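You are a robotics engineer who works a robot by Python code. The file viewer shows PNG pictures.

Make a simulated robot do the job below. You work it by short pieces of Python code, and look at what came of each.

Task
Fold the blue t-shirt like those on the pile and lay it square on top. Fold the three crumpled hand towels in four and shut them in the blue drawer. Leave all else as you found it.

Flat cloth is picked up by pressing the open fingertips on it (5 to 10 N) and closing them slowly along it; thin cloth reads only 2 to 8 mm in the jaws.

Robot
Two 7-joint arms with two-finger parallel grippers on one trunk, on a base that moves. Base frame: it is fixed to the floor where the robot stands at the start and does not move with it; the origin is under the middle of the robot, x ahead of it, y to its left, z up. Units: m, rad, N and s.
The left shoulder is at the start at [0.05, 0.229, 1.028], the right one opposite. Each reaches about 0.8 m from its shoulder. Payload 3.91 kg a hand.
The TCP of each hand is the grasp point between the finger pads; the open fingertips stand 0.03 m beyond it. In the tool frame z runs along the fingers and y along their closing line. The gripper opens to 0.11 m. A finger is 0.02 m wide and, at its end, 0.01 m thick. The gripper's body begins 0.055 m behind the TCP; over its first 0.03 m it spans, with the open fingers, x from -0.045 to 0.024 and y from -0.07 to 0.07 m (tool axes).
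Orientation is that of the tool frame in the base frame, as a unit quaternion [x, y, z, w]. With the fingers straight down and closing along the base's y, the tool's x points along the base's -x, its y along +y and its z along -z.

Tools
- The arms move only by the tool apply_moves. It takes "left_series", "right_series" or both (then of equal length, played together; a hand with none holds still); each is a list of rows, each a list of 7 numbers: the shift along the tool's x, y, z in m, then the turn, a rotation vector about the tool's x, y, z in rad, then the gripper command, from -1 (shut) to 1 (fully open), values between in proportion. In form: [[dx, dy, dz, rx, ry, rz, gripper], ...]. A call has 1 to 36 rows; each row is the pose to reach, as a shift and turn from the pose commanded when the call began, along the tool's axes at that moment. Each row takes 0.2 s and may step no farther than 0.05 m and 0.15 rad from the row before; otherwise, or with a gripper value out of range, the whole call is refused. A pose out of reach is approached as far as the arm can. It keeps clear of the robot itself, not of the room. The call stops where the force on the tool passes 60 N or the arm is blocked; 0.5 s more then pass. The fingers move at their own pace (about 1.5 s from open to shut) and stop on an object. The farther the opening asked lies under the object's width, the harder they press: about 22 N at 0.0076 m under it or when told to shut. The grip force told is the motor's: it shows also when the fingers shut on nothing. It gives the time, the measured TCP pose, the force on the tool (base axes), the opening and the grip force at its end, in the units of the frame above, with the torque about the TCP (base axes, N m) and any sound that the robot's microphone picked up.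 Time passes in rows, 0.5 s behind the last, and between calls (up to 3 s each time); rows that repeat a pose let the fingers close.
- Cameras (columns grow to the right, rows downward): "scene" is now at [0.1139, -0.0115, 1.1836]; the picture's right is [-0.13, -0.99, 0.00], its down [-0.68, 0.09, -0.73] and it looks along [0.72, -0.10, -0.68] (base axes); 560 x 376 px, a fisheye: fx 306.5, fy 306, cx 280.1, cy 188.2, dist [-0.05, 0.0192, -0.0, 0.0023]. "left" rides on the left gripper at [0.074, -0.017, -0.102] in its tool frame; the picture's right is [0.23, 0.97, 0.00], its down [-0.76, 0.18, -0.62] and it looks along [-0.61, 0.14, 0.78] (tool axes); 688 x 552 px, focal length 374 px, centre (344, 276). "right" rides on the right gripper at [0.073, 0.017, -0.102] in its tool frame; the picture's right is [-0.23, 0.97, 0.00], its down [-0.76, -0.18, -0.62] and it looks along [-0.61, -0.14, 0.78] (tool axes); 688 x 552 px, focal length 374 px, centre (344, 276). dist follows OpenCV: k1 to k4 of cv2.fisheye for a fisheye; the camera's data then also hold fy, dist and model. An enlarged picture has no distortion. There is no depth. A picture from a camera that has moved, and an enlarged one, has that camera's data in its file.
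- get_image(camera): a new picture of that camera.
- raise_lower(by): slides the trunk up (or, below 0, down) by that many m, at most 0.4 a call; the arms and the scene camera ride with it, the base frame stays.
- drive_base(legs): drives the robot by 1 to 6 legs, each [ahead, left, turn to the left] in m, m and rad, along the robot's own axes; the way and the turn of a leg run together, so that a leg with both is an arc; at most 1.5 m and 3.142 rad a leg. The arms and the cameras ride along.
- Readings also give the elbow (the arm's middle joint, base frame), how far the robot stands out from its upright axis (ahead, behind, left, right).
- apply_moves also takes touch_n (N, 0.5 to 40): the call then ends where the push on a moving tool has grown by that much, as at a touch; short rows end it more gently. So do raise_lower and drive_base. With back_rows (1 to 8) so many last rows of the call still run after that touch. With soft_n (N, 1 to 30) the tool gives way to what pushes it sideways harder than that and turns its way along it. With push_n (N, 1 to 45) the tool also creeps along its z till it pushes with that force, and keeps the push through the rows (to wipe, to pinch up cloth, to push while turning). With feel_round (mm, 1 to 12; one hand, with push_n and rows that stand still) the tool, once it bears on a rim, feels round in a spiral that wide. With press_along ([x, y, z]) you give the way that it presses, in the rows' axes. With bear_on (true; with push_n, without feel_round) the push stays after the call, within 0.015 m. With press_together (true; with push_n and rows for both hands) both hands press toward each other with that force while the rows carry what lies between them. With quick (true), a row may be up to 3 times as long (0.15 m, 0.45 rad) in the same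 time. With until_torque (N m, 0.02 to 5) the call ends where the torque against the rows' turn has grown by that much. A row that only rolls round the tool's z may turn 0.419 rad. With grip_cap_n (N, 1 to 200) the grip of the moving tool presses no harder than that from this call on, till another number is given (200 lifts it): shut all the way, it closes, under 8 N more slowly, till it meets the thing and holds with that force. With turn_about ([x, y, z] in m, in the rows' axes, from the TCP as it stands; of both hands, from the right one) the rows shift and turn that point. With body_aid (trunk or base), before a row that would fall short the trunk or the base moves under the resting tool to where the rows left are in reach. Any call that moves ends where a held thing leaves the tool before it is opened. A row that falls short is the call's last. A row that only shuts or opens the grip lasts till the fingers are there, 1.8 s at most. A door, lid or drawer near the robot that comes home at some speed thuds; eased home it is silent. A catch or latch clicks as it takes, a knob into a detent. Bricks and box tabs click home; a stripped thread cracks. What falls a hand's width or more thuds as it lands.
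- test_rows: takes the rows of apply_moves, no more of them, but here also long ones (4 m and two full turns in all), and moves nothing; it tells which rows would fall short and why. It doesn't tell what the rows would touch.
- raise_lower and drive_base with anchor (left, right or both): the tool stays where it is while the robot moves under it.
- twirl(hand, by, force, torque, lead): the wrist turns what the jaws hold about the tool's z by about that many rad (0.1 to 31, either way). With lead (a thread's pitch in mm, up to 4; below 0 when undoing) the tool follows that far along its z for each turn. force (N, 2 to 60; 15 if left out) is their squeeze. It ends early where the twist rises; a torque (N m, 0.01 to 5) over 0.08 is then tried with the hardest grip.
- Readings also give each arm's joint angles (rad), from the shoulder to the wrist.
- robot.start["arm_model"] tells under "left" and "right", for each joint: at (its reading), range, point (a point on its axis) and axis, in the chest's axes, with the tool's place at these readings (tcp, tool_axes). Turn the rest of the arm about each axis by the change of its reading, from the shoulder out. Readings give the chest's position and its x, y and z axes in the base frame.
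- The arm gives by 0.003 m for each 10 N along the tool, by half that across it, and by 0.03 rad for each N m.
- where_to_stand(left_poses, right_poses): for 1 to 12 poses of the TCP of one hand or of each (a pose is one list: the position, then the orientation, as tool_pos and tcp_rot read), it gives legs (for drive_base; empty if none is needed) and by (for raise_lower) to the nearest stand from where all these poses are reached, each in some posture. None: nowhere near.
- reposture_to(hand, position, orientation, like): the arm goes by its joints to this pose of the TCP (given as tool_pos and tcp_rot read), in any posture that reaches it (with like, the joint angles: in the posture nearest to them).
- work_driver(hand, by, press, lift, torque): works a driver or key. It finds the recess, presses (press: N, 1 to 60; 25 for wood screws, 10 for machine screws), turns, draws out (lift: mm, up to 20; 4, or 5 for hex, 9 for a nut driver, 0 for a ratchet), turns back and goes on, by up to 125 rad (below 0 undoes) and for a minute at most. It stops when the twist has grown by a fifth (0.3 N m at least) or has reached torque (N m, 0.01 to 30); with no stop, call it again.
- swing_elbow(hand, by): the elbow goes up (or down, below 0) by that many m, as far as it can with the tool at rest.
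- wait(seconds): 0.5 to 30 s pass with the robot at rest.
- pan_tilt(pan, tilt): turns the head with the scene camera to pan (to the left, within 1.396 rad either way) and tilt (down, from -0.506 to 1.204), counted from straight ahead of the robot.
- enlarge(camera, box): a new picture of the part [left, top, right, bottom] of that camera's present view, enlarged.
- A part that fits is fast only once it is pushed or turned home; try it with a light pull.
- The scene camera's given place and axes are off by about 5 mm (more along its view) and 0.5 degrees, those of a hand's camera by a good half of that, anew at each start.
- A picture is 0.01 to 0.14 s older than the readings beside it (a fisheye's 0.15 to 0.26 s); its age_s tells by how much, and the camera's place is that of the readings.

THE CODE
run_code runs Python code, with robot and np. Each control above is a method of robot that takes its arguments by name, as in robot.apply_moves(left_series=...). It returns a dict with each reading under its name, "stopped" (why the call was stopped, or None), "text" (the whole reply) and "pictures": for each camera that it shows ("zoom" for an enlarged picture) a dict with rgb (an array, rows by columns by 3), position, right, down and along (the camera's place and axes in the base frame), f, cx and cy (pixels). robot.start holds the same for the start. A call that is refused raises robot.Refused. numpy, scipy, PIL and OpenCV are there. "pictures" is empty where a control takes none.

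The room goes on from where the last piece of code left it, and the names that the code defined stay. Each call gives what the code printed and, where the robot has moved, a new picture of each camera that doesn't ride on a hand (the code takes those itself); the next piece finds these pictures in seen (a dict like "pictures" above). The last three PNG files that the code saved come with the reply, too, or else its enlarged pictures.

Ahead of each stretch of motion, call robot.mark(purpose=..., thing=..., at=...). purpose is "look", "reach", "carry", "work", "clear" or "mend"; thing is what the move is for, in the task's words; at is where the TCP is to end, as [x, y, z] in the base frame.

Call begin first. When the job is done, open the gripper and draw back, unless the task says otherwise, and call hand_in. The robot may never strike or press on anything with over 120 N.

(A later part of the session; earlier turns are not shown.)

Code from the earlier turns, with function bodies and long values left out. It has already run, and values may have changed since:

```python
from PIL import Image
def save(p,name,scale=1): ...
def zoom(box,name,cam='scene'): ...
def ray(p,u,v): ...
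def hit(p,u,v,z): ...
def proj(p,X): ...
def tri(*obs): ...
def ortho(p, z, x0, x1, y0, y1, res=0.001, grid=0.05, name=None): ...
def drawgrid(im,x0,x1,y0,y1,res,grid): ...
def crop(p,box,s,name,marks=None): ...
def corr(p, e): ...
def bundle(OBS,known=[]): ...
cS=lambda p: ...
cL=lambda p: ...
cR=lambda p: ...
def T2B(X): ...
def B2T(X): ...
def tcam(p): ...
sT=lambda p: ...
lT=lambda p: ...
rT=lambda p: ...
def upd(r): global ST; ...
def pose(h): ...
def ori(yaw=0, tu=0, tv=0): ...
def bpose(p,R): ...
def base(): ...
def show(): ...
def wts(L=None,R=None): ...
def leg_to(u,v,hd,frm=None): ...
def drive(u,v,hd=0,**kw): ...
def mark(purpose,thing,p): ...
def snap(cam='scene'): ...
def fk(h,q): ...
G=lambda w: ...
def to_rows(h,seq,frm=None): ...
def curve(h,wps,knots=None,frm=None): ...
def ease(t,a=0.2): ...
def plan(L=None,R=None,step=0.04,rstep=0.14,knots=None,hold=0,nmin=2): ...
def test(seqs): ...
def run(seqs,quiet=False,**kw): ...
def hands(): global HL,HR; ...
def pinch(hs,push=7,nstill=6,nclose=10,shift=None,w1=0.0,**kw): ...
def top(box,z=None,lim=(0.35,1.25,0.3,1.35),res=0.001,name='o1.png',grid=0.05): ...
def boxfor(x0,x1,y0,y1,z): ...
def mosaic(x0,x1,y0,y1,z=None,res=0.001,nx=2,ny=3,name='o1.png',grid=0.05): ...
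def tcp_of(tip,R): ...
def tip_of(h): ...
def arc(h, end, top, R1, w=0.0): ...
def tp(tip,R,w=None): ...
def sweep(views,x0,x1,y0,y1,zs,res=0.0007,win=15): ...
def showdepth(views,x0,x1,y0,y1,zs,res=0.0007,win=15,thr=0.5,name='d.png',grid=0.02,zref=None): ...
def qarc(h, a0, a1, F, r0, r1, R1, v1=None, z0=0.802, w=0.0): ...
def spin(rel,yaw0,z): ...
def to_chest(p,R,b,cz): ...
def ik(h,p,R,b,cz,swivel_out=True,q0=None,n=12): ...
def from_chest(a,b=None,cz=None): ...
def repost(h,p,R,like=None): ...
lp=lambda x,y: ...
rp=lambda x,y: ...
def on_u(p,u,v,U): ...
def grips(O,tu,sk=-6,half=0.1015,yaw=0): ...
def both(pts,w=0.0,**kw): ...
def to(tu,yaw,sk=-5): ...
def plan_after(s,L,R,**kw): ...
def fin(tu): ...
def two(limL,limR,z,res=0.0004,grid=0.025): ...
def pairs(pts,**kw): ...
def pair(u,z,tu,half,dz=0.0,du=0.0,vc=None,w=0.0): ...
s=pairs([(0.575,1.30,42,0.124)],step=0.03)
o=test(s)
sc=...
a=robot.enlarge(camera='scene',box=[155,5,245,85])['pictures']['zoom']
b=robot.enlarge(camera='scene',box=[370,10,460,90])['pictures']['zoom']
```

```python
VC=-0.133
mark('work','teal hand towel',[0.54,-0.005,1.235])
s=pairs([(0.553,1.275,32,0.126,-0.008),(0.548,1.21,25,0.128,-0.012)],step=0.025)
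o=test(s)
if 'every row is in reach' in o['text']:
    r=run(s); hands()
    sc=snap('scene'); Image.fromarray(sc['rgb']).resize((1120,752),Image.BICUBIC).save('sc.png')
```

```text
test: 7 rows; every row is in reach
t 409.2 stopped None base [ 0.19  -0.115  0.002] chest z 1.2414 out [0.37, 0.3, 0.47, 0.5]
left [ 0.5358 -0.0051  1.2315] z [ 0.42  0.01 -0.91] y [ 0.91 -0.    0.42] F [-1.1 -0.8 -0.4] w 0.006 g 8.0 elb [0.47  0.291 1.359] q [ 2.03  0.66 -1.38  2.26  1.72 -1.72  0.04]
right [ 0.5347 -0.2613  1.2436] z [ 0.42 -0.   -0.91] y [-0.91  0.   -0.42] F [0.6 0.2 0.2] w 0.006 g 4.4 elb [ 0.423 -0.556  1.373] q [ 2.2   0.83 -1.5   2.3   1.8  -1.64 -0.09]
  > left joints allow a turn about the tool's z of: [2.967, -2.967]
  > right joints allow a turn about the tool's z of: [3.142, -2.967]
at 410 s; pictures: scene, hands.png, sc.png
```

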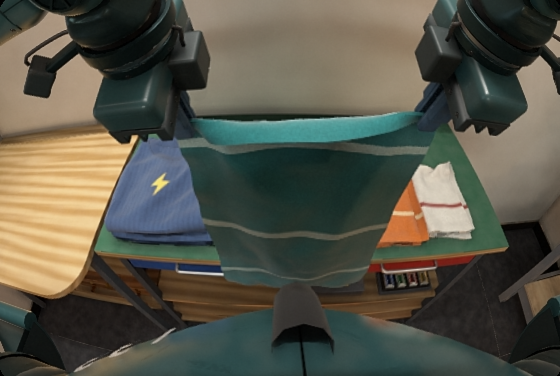

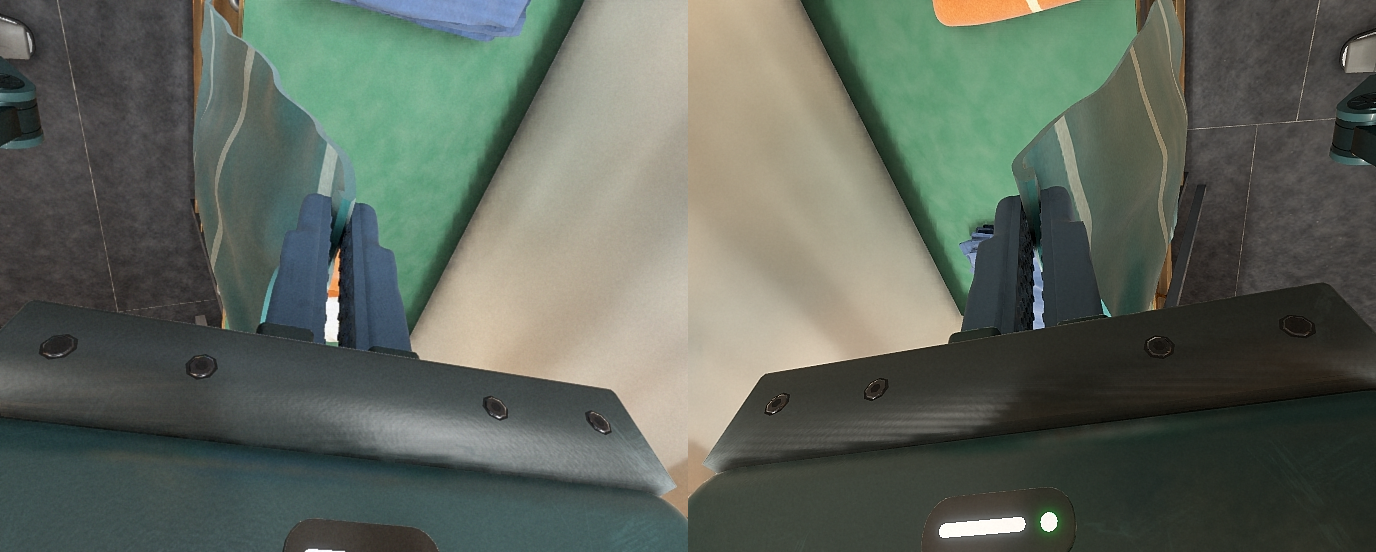

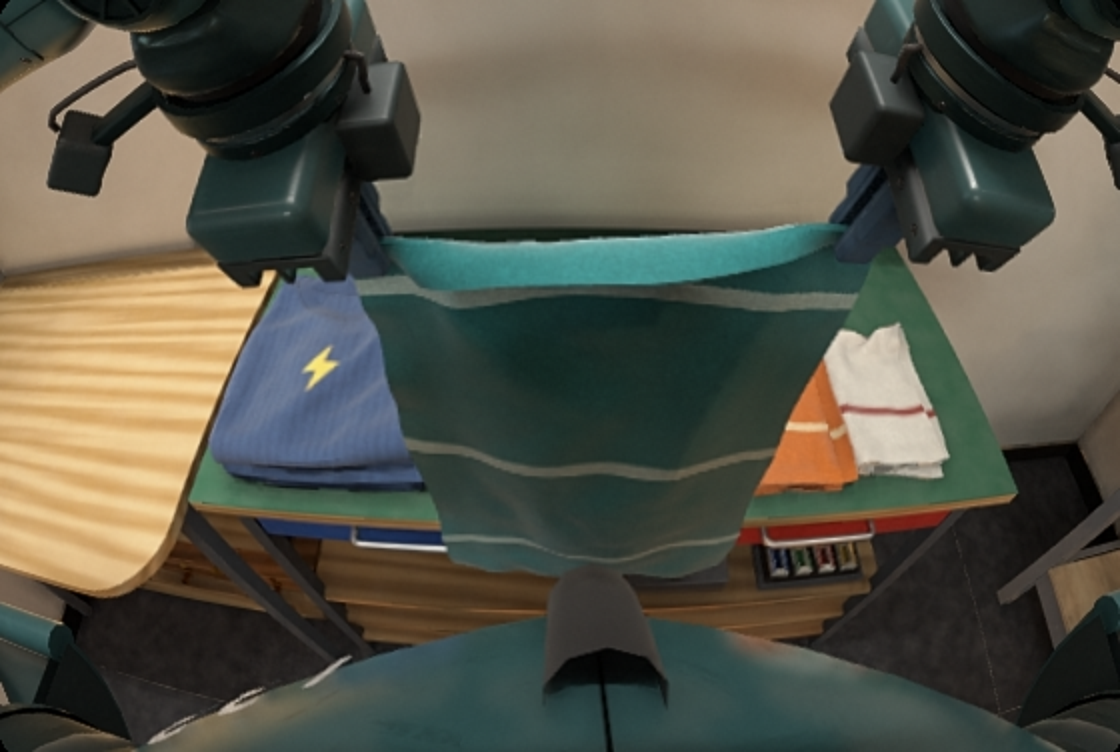

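```python
mark('work','teal hand towel',[0.915,-0.005,1.08])
drive(0.295,-0.115,0)
VC=-0.133
s=pairs([(0.79,1.145,25,0.128,-0.010,-0.004),(0.927,1.057,28,0.128,-0.008,-0.008)],step=0.03)
o=test(s)
if 'every row is in reach' in o['text']:
    r=run(s); hands()
    m=mosaic(0.57,0.95,-0.39,0.13,z=0.801,res=0.0006,nx=1,ny=2,grid=0.025)
```

```text
t 411.6 stopped None base [ 0.294 -0.111 -0.   ] chest z 1.2413 out [0.37, 0.3, 0.47, 0.5]
left [ 0.641  -0.006   1.2319] z [ 0.42  0.   -0.91] y [ 0.91 -0.    0.42] F [-0.8 -0.7 -0.5] w 0.006 g 7.8 elb [0.575 0.29  1.36 ] q [ 2.03  0.66 -1.38  2.26  1.72 -1.72  0.04]
right [ 0.6395 -0.2619  1.2435] z [ 0.42 -0.   -0.91] y [-0.91  0.   -0.42] F [0.5 0.6 0.1] w 0.006 g 3.9 elb [ 0.526 -0.557  1.373] q [ 2.2   0.83 -1.5   2.3   1.8  -1.64 -0.09]
test: 14 rows; every row is in reach
t 415.0 stopped None base [ 0.294 -0.111 -0.   ] chest z 1.2416 out [0.65, 0.3, 0.41, 0.43]
left [ 0.9095 -0.0049  1.0793] z [ 0.47  0.   -0.88] y [0.88 0.   0.47] F [-1.4 -1.  -0.3] w 0.006 g 7.6 elb [0.635 0.232 1.26 ] q [ 1.64  0.44 -1.66  1.42  1.22 -1.26 -0.52]
right [ 0.9176 -0.2613  1.088 ] z [ 0.47 -0.   -0.88] y [-0.88 -0.   -0.47] F [-0.1  0.6 -0.2] w 0.006 g 4.4 elb [ 0.623 -0.479  1.279] q [ 1.72  0.52 -1.75  1.42  1.31 -1.19 -0.6 ]
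  > left joints allow a turn about the tool's z of: [2.443, -4.538]
  > right joints allow a turn about the tool's z of: [3.665, -2.443]
at 416 s; pictures: scene, hands.png, o1.png
```

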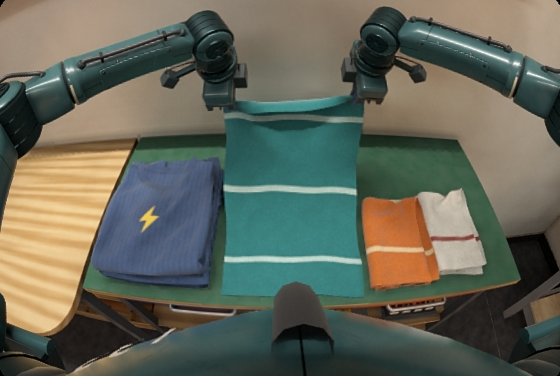

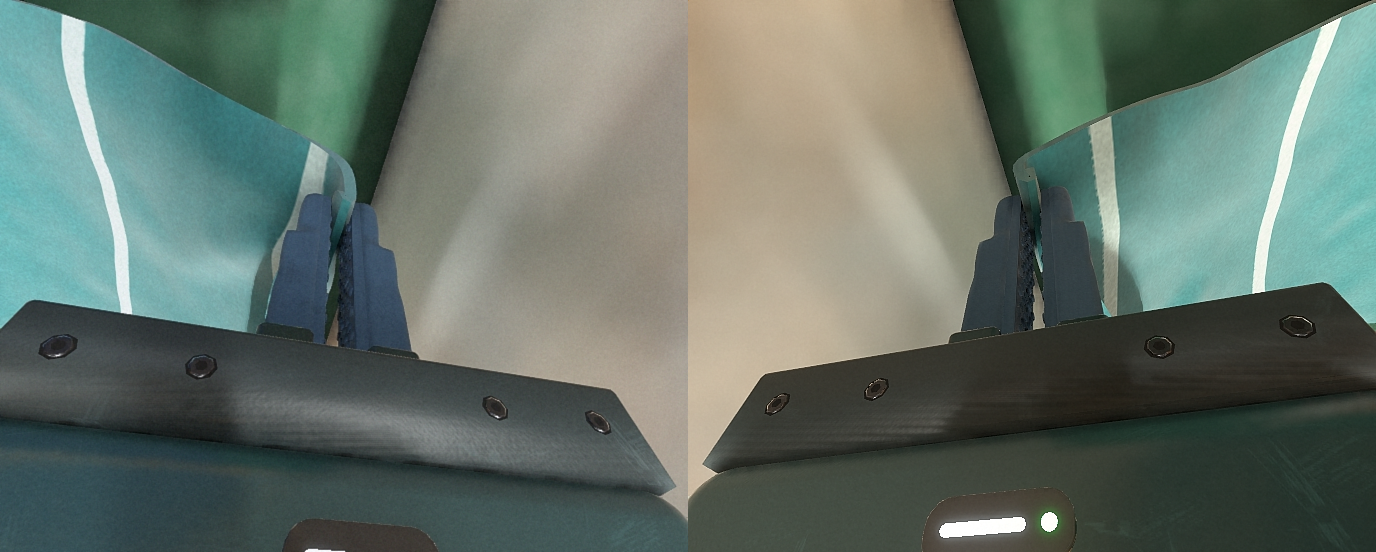

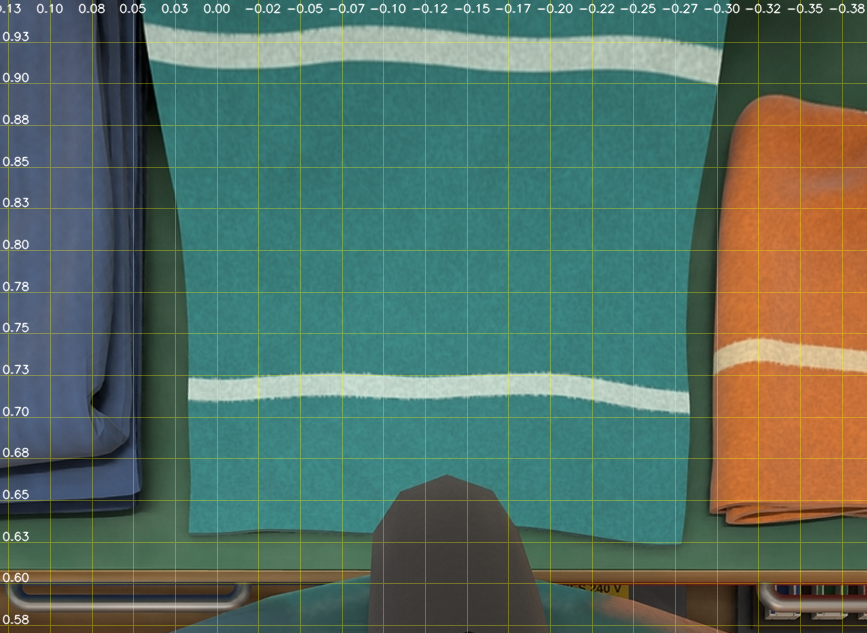

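```python
VC=-0.133;H=0.129
mark('work','teal hand towel',[0.642,-0.004,0.847])
s=pairs([(0.915,0.997,28,H,-0.008,-0.004),(0.79,0.962,30,H,-0.004,0.006),(0.695,0.885,33,H,0,0.012),(0.651,0.822,35,H,0,0.016)],step=0.03)
o=test(s)
if 'every row is in reach' in o['text']:
    r=run(s); hands()
    m=mosaic(0.57,0.95,-0.39,0.13,z=0.805,res=0.0006,nx=1,ny=2,grid=0.025,name='o2.png')
    two((0.58,0.74,-0.08,0.07),(0.58,0.74,-0.34,-0.19),0.801)
```

```text
test: 20 rows; every row is in reach
t 420.6 stopped None base [ 0.294 -0.11  -0.   ] chest z 1.2416 out [0.38, 0.3, 0.45, 0.49]
left [ 0.6418 -0.0036  0.8467] z [ 0.57 -0.   -0.82] y [0.82 0.   0.57] F [-1.2 -1.  -0.2] w 0.005 g 21.8 elb [0.585 0.271 1.115] q [ 1.12  0.58 -2.06  2.15  0.2  -1.42  0.39]
right [ 0.6258 -0.2611  0.8464] z [ 0.57  0.01 -0.82] y [-0.82  0.01 -0.57] F [0.7 0.3 0.3] w 0.0062 g 4.7 elb [ 0.568 -0.529  1.131] q [ 1.15  0.7  -2.16  2.23  0.12 -1.38  0.42]
  > left joints allow a turn about the tool's z of: [3.84, -3.84]
  > right joints allow a turn about the tool's z of: [4.014, -3.84]
at 421 s; pictures: scene, hands.png, o2.png, o1.png
```

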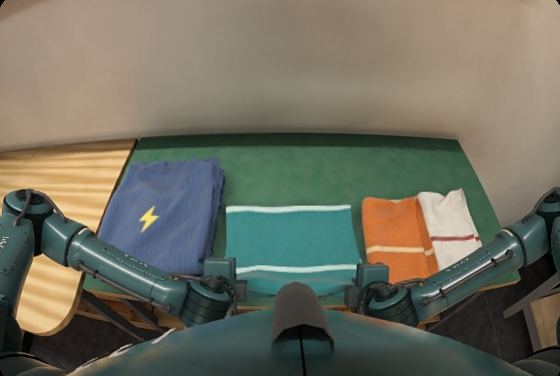

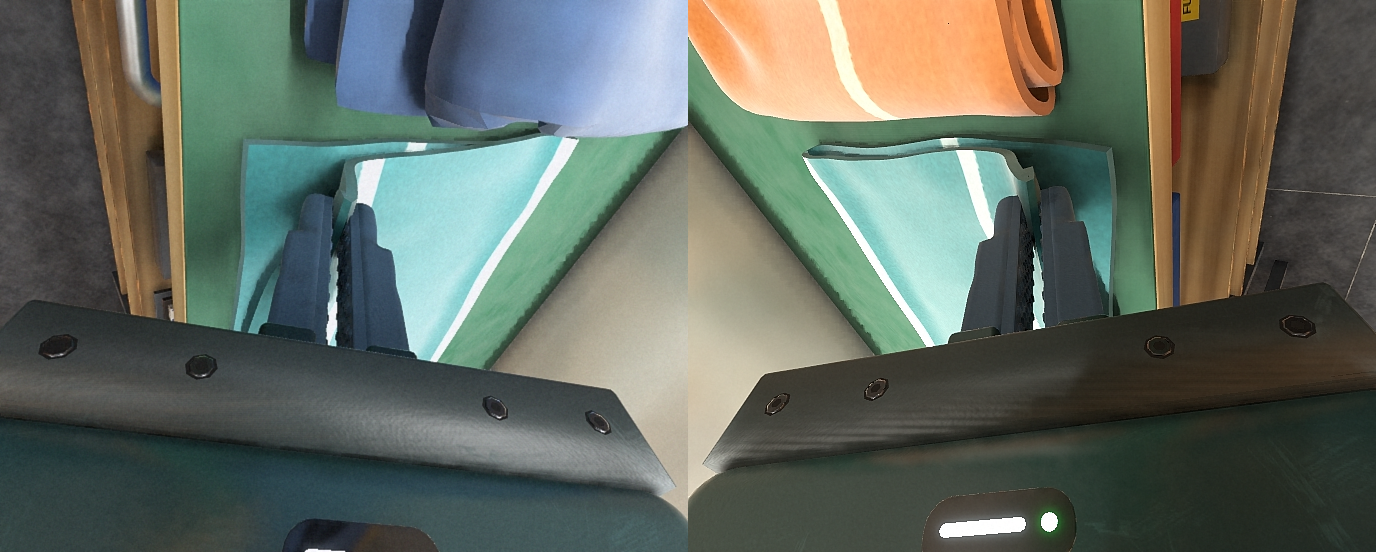

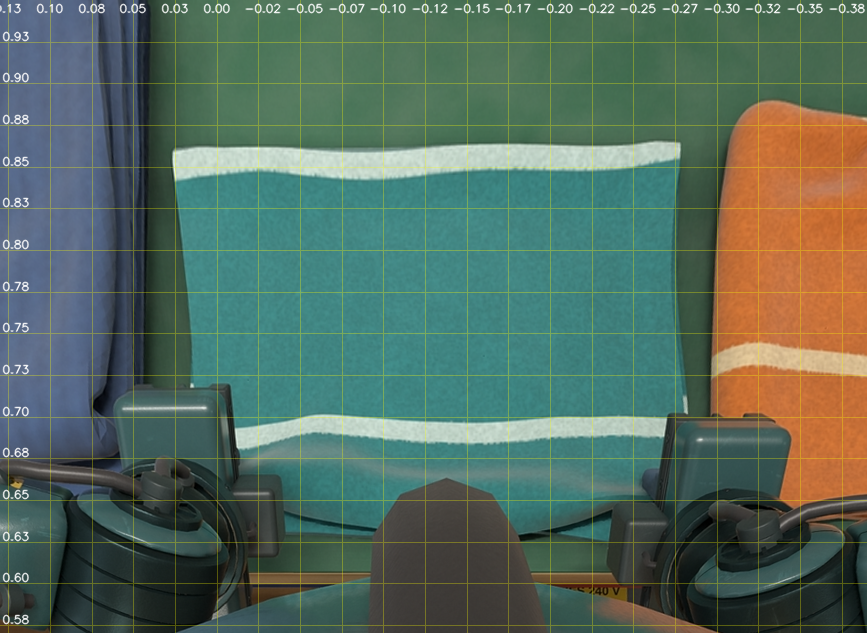

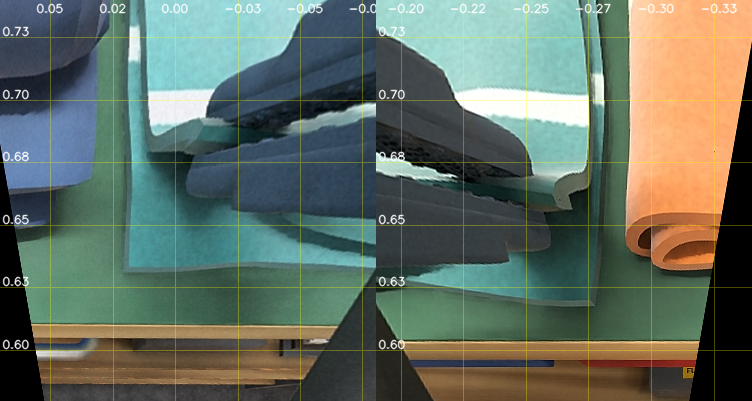

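```python
RN2=ori(360,6,7);RF2=ori(-180,10,7)
mark('clear','teal hand towel',[0.62,-0.004,0.90])
tl,tr=tip_of('left'),tip_of('right');Rl,Rr=pose('left')[1],pose('right')[1]
d=np.array([-0.005,0,0.002])
s={'left':[tp(tl+d*k/3,Rl,0.028) for k in (1,2,3)],'right':[tp(tr+d*k/3,Rr,0.028) for k in (1,2,3)]}
GN=np.array([0.656,-0.266]);GF=np.array([0.830,-0.262])
s=plan_after(s,[tp(tl+[-0.022,0,0.045],ori(272,28),0.03),tp([0.648,-0.07,0.945],ori(315,10,0),0.04),tp([*GN,0.965],RN2,0.04)],
               [tp(tr+[-0.016,0,0.045],ori(-268,28),0.03),tp([0.77,-0.29,0.95],ori(-225,14,3),0.04),tp([*GF,0.965],RF2,0.04)],step=0.04,knots=[0,0.8,2,3.2])
o=test(s)
# later poses, as seen from a trunk 0.1 lower
s2=plan_after(s,[tp([*GN,0.899],RN2,0.04)],[tp([*GF,0.899],RF2,0.04)])
s2=plan_after(s2,[tp([GN[0],-0.13,1.015],ori(360,6,-4),0),tp([GN[0],0.0,0.928],ori(360,6,-13),0)],[tp([GF[0],-0.13,1.015],ori(-180,8,-4),0),tp([GF[0],0.0,0.928],ori(-180,8,-10),0)])
o2=test(s2)
```

```text
test: 23 rows; every row is in reach
test: 38 rows; right hand would fall short: row 36 (row 36: joint 2 at its end (1 is at the shoulder); short by 0.004 m and 0.0 rad; the last pose is in reach with the trunk moved by -0.05 m; with body_aid the robot looks for a place from which the rows are in reach)
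at 421 s; pictures: scene
```

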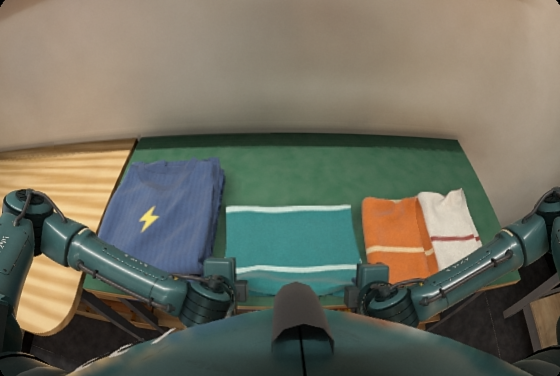

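```python
r=run(s)
if not r['stopped']:
    mark('reach','teal hand towel',[*GN,0.895])
    upd(robot.raise_lower(by=-0.10)); show()
    hands(); two((0.60,0.76,-0.35,-0.19),(0.75,0.91,-0.35,-0.19),0.805)
    m=mosaic(0.57,0.95,-0.39,0.13,z=0.805,res=0.0006,nx=1,ny=2,grid=0.025,name='o2.png')
```

```text
t 425.7 stopped None base [ 0.294 -0.11  -0.   ] chest z 1.2416 out [0.61, 0.3, 0.3, 0.46]
left [ 0.6523 -0.2701  0.9941] z [ 0.1   0.12 -0.99] y [-0.01  0.99  0.12] F [-0.7  0.3 -0.3] w 0.04 g 0.0 elb [0.627 0.006 1.164] q [ 1.3  -0.3  -1.51  1.34  1.18 -1.78  1.6 ]
right [ 0.8246 -0.2646  0.9949] z [ 0.18  0.11 -0.98] y [ 0.01 -0.99 -0.11] F [0. 0. 0.] w 0.0402 g 0.0 elb [ 0.609 -0.505  1.277] q [ 1.74  0.61 -2.    1.61  1.61 -1.04 -2.16]
  > left joints allow a turn about the tool's z of: [4.538, -1.571]
  > right joints allow a turn about the tool's z of: [5.236, -0.698]
t 427.5 stopped None base [ 0.294 -0.111 -0.   ] chest z 1.141 out [0.61, 0.3, 0.3, 0.46]
left [ 0.6523 -0.2698  0.8945] z [ 0.11  0.12 -0.99] y [-0.    0.99  0.12] F [-0.7 -0.1 -0.1] w 0.04 g 0.1 elb [0.628 0.006 1.066] q [ 1.3  -0.3  -1.51  1.34  1.19 -1.77  1.6 ]
right [ 0.8244 -0.2646  0.8964] z [ 0.18  0.11 -0.98] y [ 0.01 -0.99 -0.11] F [0.4 0.3 0.1] w 0.0402 g 0.0 elb [ 0.609 -0.504  1.182] q [ 1.76  0.61 -2.02  1.61  1.63 -1.03 -2.16]
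at 428 s; pictures: scene, hands.png, o1.png, o2.png
```

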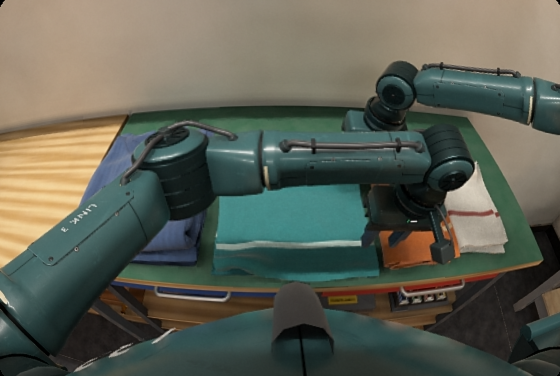

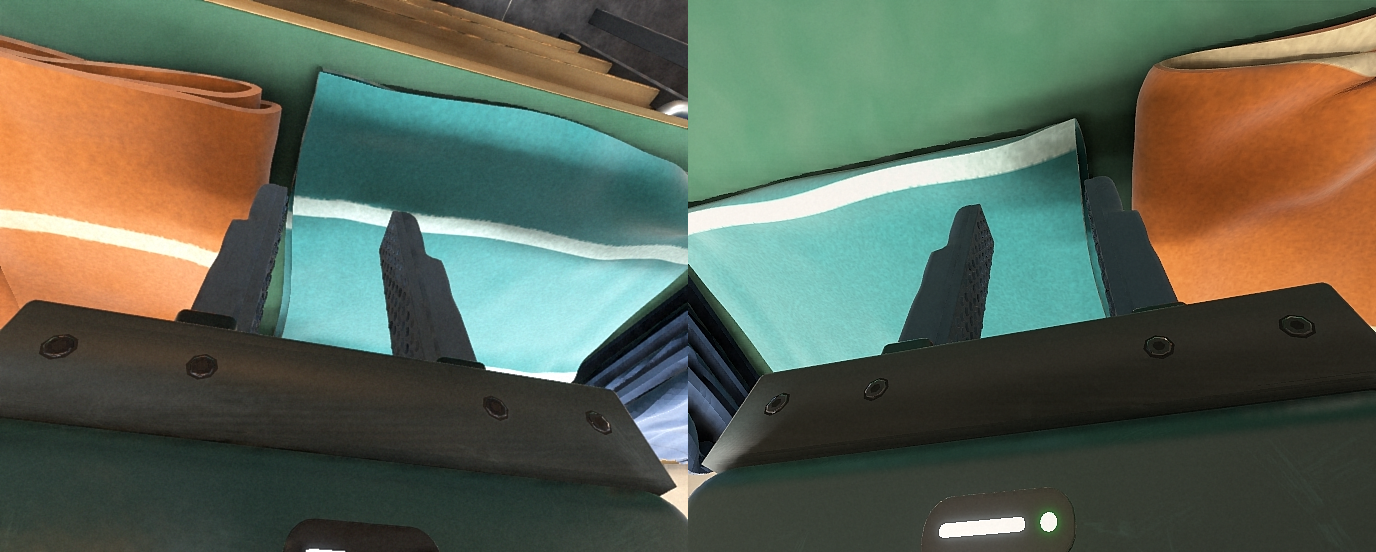

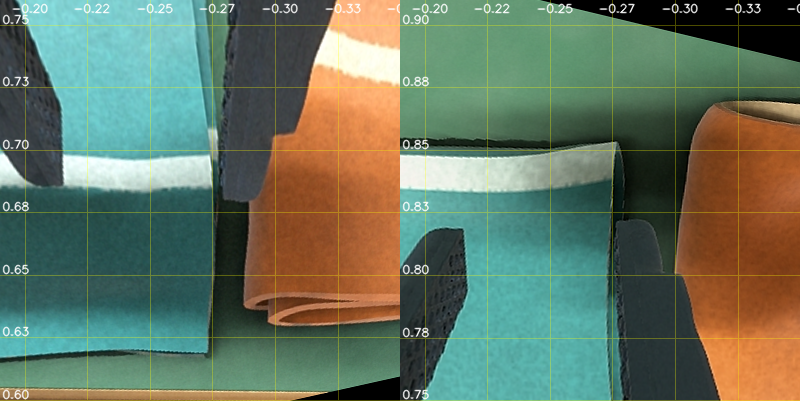

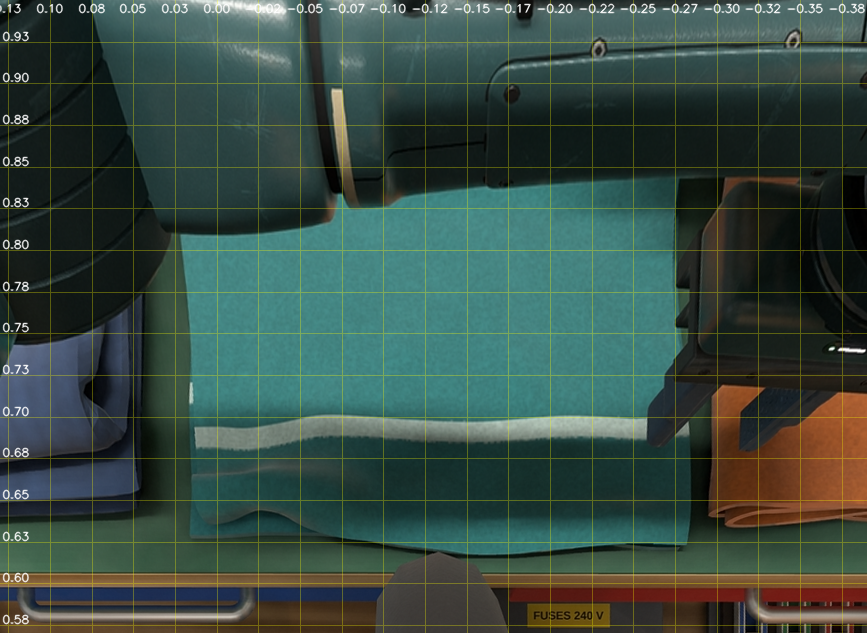

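```python
GN=np.array([0.651,-0.2592]);GF=np.array([0.823,-0.263])
mark('reach','teal hand towel',[*GN,0.835])
r=run(plan(L=[tp([GN[0],GN[1],0.84],RN2,0.04),tp([*GN,0.809],RN2,0.04)],R=[tp([*GF,0.84],RF2,0.04),tp([*GF,0.809],RF2,0.04)],step=0.025),quiet=True)
r=pinch(['left','right'],push=8,nstill=5,nclose=8,shift={'left':[0,0.012,0.001],'right':[0,0.012,0.001]})
hands()
tl,tr=tip_of('left'),tip_of('right')
eL=[tl[0]+0.003,-0.012,0.828];eR=[tr[0],-0.010,0.828]
s=plan(L=arc('left',eL,0.915,ori(360,6,-12)),R=arc('right',eR,0.915,ori(-180,8,-8)),step=0.03)
o=test(s)
```

```text
t 431.7 stopped None base [ 0.294 -0.111 -0.   ] chest z 1.141 out [0.6, 0.3, 0.3, 0.45]
left [ 0.6477 -0.253   0.8346] z [ 0.1   0.11 -0.99] y [-0.    0.99  0.11] F [-0.2 -4.9  6.5] w 0.0059 g 3.5 elb [0.624 0.026 1.032] q [ 1.2  -0.23 -1.6   1.38  1.1  -1.68  1.61]
right [ 0.8187 -0.254   0.8317] z [ 0.17  0.13 -0.98] y [ 0.01 -0.99 -0.13] F [-2.8 -1.3  8.4] w 0.0087 g 19.7 elb [ 0.619 -0.492  1.144] q [ 1.62  0.56 -2.04  1.56  1.53 -0.93 -2.12]
  > left joints allow a turn about the tool's z of: [4.712, -1.745]
  > right joints allow a turn about the tool's z of: [5.061, -0.873]
test: 17 rows; every row is in reach
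at 432 s; pictures: scene, hands.png
```

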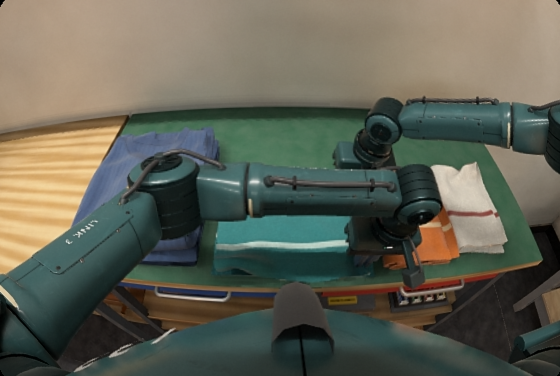

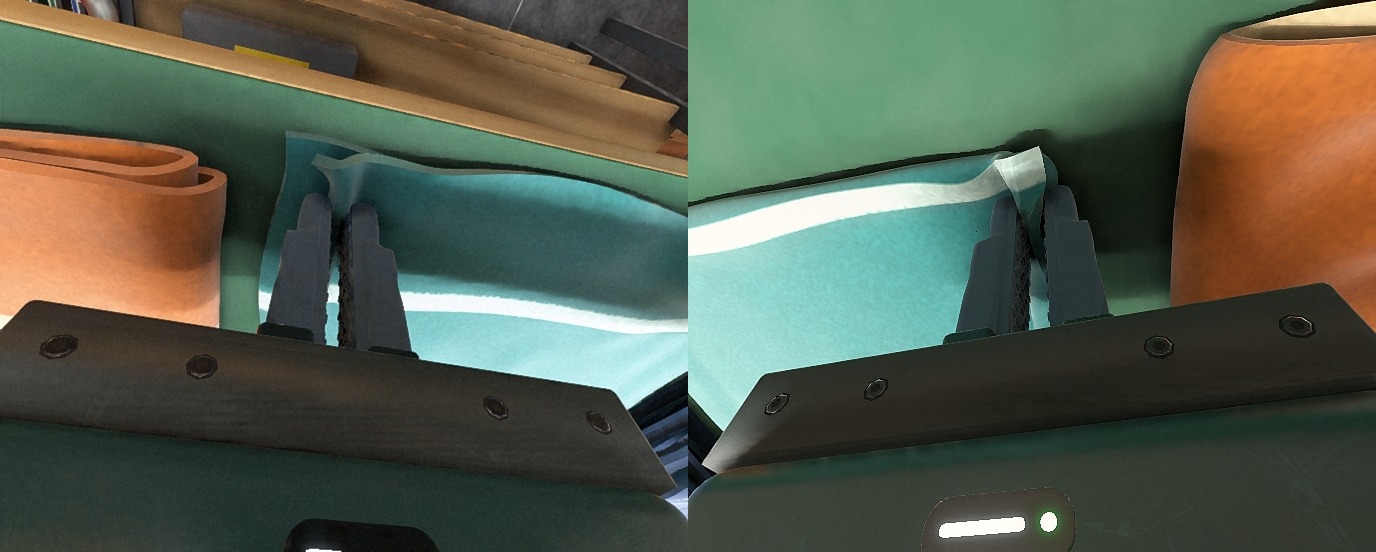

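```python
mark('mend','teal hand towel',[*GN,0.835])
tl=tip_of('left');RN3=ori(360,5,12)
s={'left':[tp(tl+[0,-0.001,0.006],ori(360,6,8),0.02),tp(tl+[0,-0.003,0.012],ori(360,6,9),0.03),tp(tl+[0,-0.006,0.014],ori(360,5,11),0.04),tp([0.651,-0.259,0.817],RN3,0.04),tp([0.651,-0.259,0.812],RN3,0.04)]}
o=test(s)
if 'every row is in reach' in o['text']:
    r=run(s); hands(); two((0.60,0.76,-0.35,-0.19),(0.75,0.91,-0.35,-0.19),0.803)
```

```text
test: 5 rows; every row is in reach
t 433.0 stopped None base [ 0.294 -0.111 -0.   ] chest z 1.1409 out [0.6, 0.3, 0.3, 0.45]
left [ 0.6484 -0.2626  0.8376] z [ 0.09  0.22 -0.97] y [-0.01  0.98  0.22] F [-0.8  0.3  0. ] w 0.0399 g 0.1 elb [ 0.615 -0.004  1.039] q [ 1.21 -0.33 -1.61  1.23  1.13 -1.75  1.57]
right [ 0.8188 -0.254   0.8317] z [ 0.17  0.13 -0.98] y [ 0.01 -0.99 -0.13] F [-3.  -1.6  8.5] w 0.0087 g 20.3 elb [ 0.619 -0.492  1.144] q [ 1.62  0.56 -2.04  1.56  1.53 -0.93 -2.12]
  > left joints allow a turn about the tool's z of: [4.538, -1.571]
at 433 s; pictures: scene, hands.png, o1.png
```

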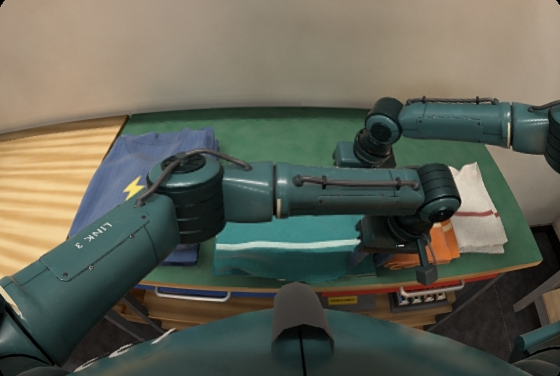

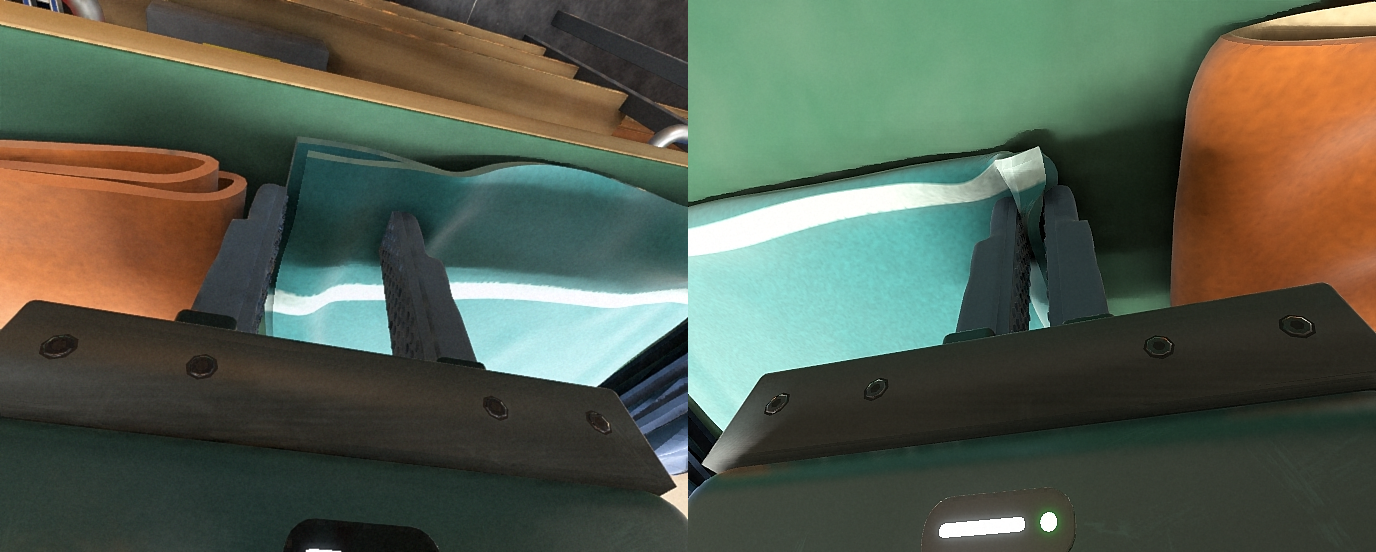

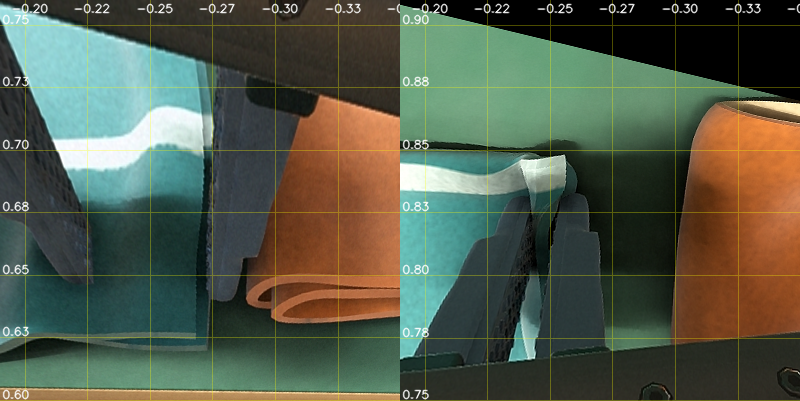

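```python
t0=tip_of('left');R4=ori(360,5,10.5);t0=np.array([0.651,-0.2585,t0[2]-0.002])
sq=[tp(t0,R4,0.04)]*5+[tp(t0+np.array([0,0.012,0.0])*(i+1)/9,R4,0.04*(1-(i+1)/9)) for i in range(9)]
sq+=[sq[-1]]*2
r=run({'left':sq},push_n=9); hands()
```

```text
t 436.6 stopped None base [ 0.294 -0.11  -0.   ] chest z 1.1409 out [0.6, 0.3, 0.3, 0.45]
left [ 0.649  -0.2536  0.8337] z [ 0.09  0.17 -0.98] y [-0.    0.99  0.17] F [-0.2 -6.6  9.1] w 0.0084 g 22.3 elb [0.62  0.015 1.033] q [ 1.2  -0.27 -1.6   1.31  1.12 -1.72  1.58]
right [ 0.8188 -0.254   0.8318] z [ 0.17  0.13 -0.98] y [ 0.01 -0.99 -0.13] F [-2.4 -1.1  8.1] w 0.0087 g 19.7 elb [ 0.619 -0.492  1.144] q [ 1.62  0.56 -2.04  1.56  1.53 -0.93 -2.12]
  > left joints allow a turn about the tool's z of: [4.538, -1.571]
at 437 s; pictures: scene, hands.png
```

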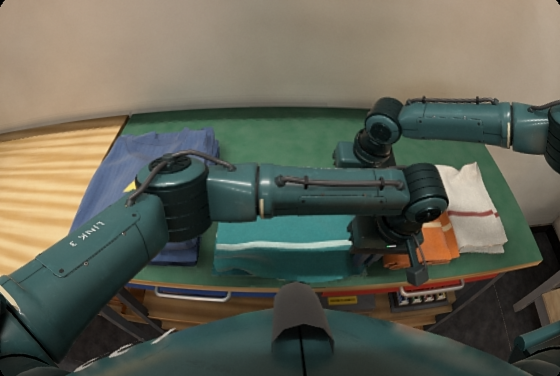

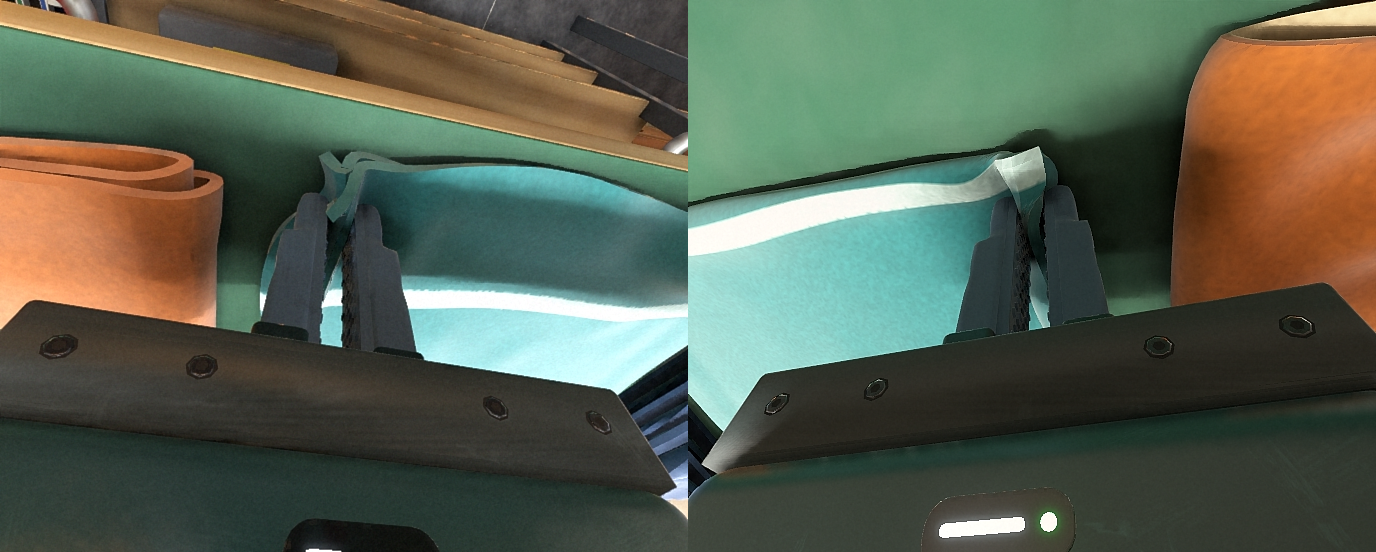

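```python
tl,tr=tip_of('left'),tip_of('right')
eL=[tl[0]+0.003,-0.011,0.826];eR=[tr[0]+0.002,-0.008,0.826]
mark('work','teal hand towel',[eL[0],eL[1],0.856])
s=plan(L=arc('left',eL,0.915,ori(360,6,-12)),R=arc('right',eR,0.915,ori(-180,8,-7)),step=0.03)
o=test(s)
if 'every row is in reach' in o['text']:
    r=run(s); hands(); two((0.60,0.76,-0.09,0.07),(0.75,0.91,-0.09,0.07),0.805)
```

```text
test: 17 rows; every row is in reach
t 440.4 stopped None base [ 0.294 -0.11  -0.   ] chest z 1.1408 out [0.61, 0.3, 0.5, 0.3]
left [ 0.6519 -0.0025  0.8548] z [ 0.1  -0.2  -0.98] y [ 0.01  0.98 -0.2 ] F [ 0.5 -2.2  3. ] w 0.0069 g 19.3 elb [0.556 0.325 1.045] q [ 1.13  0.8  -1.46  2.19  1.14 -1.36  1.38]
right [ 0.8226 -0.0033  0.8517] z [ 0.14 -0.12 -0.98] y [-0.01 -0.99  0.12] F [-0.2  0.5  1.6] w 0.0084 g 19.8 elb [ 0.63  -0.217  1.118] q [ 1.52 -0.35 -1.98  0.7   1.66 -1.32 -2.06]
  > left joints allow a turn about the tool's z of: [4.538, -2.094]
  > right joints allow a turn about the tool's z of: [5.061, -0.873]
at 440 s; pictures: scene, hands.png, o1.png
```

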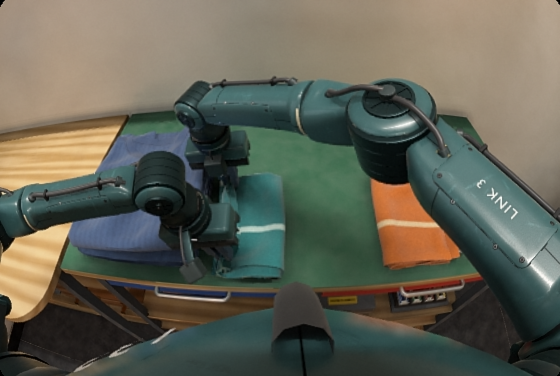

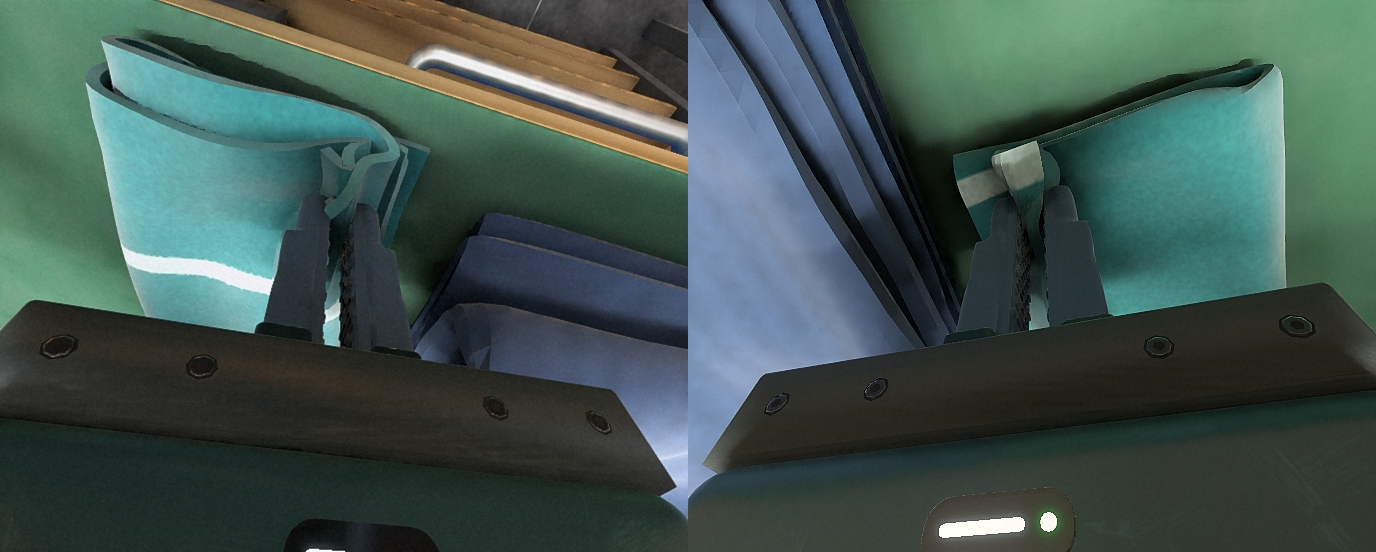

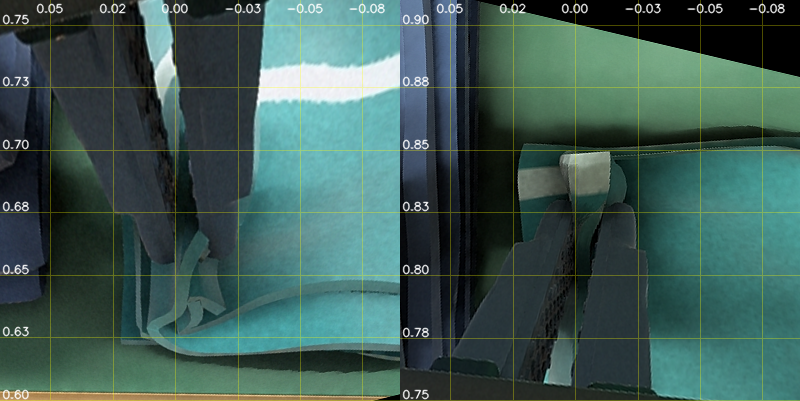

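```python
tl,tr=tip_of('left'),tip_of('right');Rl,Rr=pose('left')[1],pose('right')[1]
mark('clear','teal hand towel',[0.62,0.12,1.0])
s={'left':[tp(tl+[0,0.001*k,0.001*k],ori(360,6,-11+1.5*k),0.035) for k in (1,2,3)],'right':[tp(tr+[0,0.001*k,0.001*k],ori(-180,8,-7+1.5*k),0.035) for k in (1,2,3)]}
s=plan_after(s,[tp(tl+[0,0.016,0.022],ori(360,6,-2),0.035),tp(tl+[0,0.028,0.07],ori(352,8,0),0.04),tp([0.63,0.08,0.95],ori(315,20,0),0.04),tp([0.60,0.13,0.96],ori(275,32),0.04)],
               [tp(tr+[0,0.016,0.022],ori(-180,8,2),0.035),tp(tr+[-0.005,0.022,0.07],ori(-188,10,6),0.04),tp([0.74,-0.14,0.97],ori(-225,14,4),0.04),tp([0.66,-0.30,0.99],ori(-265,20),0.04)],step=0.045,knots=[0,0.8,1.6,2.8,4])
o=test(s)
if 'every row is in reach' in o['text']:
    r=run(s); hands()
    m=mosaic(0.57,1.02,-0.39,0.13,z=0.805,res=0.0006,nx=1,ny=2,grid=0.025,name='o2.png')
    sc=snap('scene'); Image.fromarray(sc['rgb']).resize((1120,752),Image.BICUBIC).save('sc.png')
```

```text
test: 26 rows; left hand would fall short: row 18, 19, 20, 21, 22, 23, 24, 25, 26 (row 18: joint 4 at its end (1 is at the shoulder); short by 0.011 m and 0.087 rad; the last pose is in reach with the trunk moved by -0.2 m; with body_aid the robot looks for a place from which the rows are in reach)
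at 440 s; pictures: scene
```

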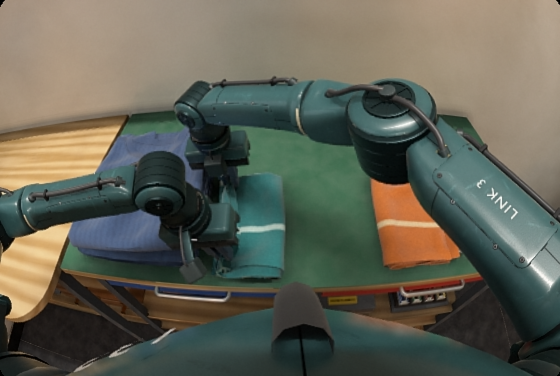

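```python
mark('clear','teal hand towel',[0.70,0.2,1.0])
s={'left':[tp(tl+[0,0.001*k,0.001*k],ori(360,6,-11+1.5*k),0.035) for k in (1,2,3)],'right':[tp(tr+[0,0.001*k,0.001*k],ori(-180,8,-7+1.5*k),0.035) for k in (1,2,3)]}
s=plan_after(s,[tp(tl+[0,0.016,0.022],ori(360,6,-2),0.035),tp(tl+[0.005,0.028,0.07],ori(352,6,0),0.04),tp([0.68,0.10,0.96],ori(320,8,0),0.04),tp([0.71,0.21,0.98],ori(290,12),0.04)],
               [tp(tr+[0,0.016,0.022],ori(-180,8,2),0.035),tp(tr+[-0.005,0.022,0.07],ori(-188,10,6),0.04),tp([0.77,-0.12,0.97],ori(-220,10,4),0.04),tp([0.72,-0.24,1.01],ori(-250,10),0.04)],step=0.045,knots=[0,0.8,1.6,2.8,4])
o=test(s)
if 'every row is in reach' in o['text']:
    r=run(s); hands()
    m=mosaic(0.57,1.02,-0.39,0.13,z=0.805,res=0.0006,nx=1,ny=2,grid=0.025,name='o2.png')
    sc=snap('scene'); Image.fromarray(sc['rgb']).resize((1120,752),Image.BICUBIC).save('sc.png')
```

```text
test: 22 rows; every row is in reach
t 445.3 stopped None base [ 0.294 -0.11  -0.   ] chest z 1.1413 out [0.47, 0.3, 0.59, 0.47]
left [0.7026 0.2109 1.0082] z [ 0.21  0.   -0.98] y [0.92 0.35 0.19] F [-0.9 -0.  -0.3] w 0.0409 g 0.1 elb [0.447 0.411 1.135] q [ 1.44  1.31 -1.24  2.11  1.5  -1.62 -0.42]
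right [ 0.7146 -0.2403  1.0389] z [ 0.17  0.   -0.98] y [-0.93 -0.34 -0.16] F [0.4 0.2 0. ] w 0.0384 g 0.1 elb [ 0.568 -0.515  1.275] q [ 2.14  0.65 -1.94  2.01  1.8  -1.33 -0.64]
  > left joints allow a turn about the tool's z of: [2.443, -3.316]
  > right joints allow a turn about the tool's z of: [3.84, -2.269]
at 445 s; pictures: scene, hands.png, o2.png, sc.png
```

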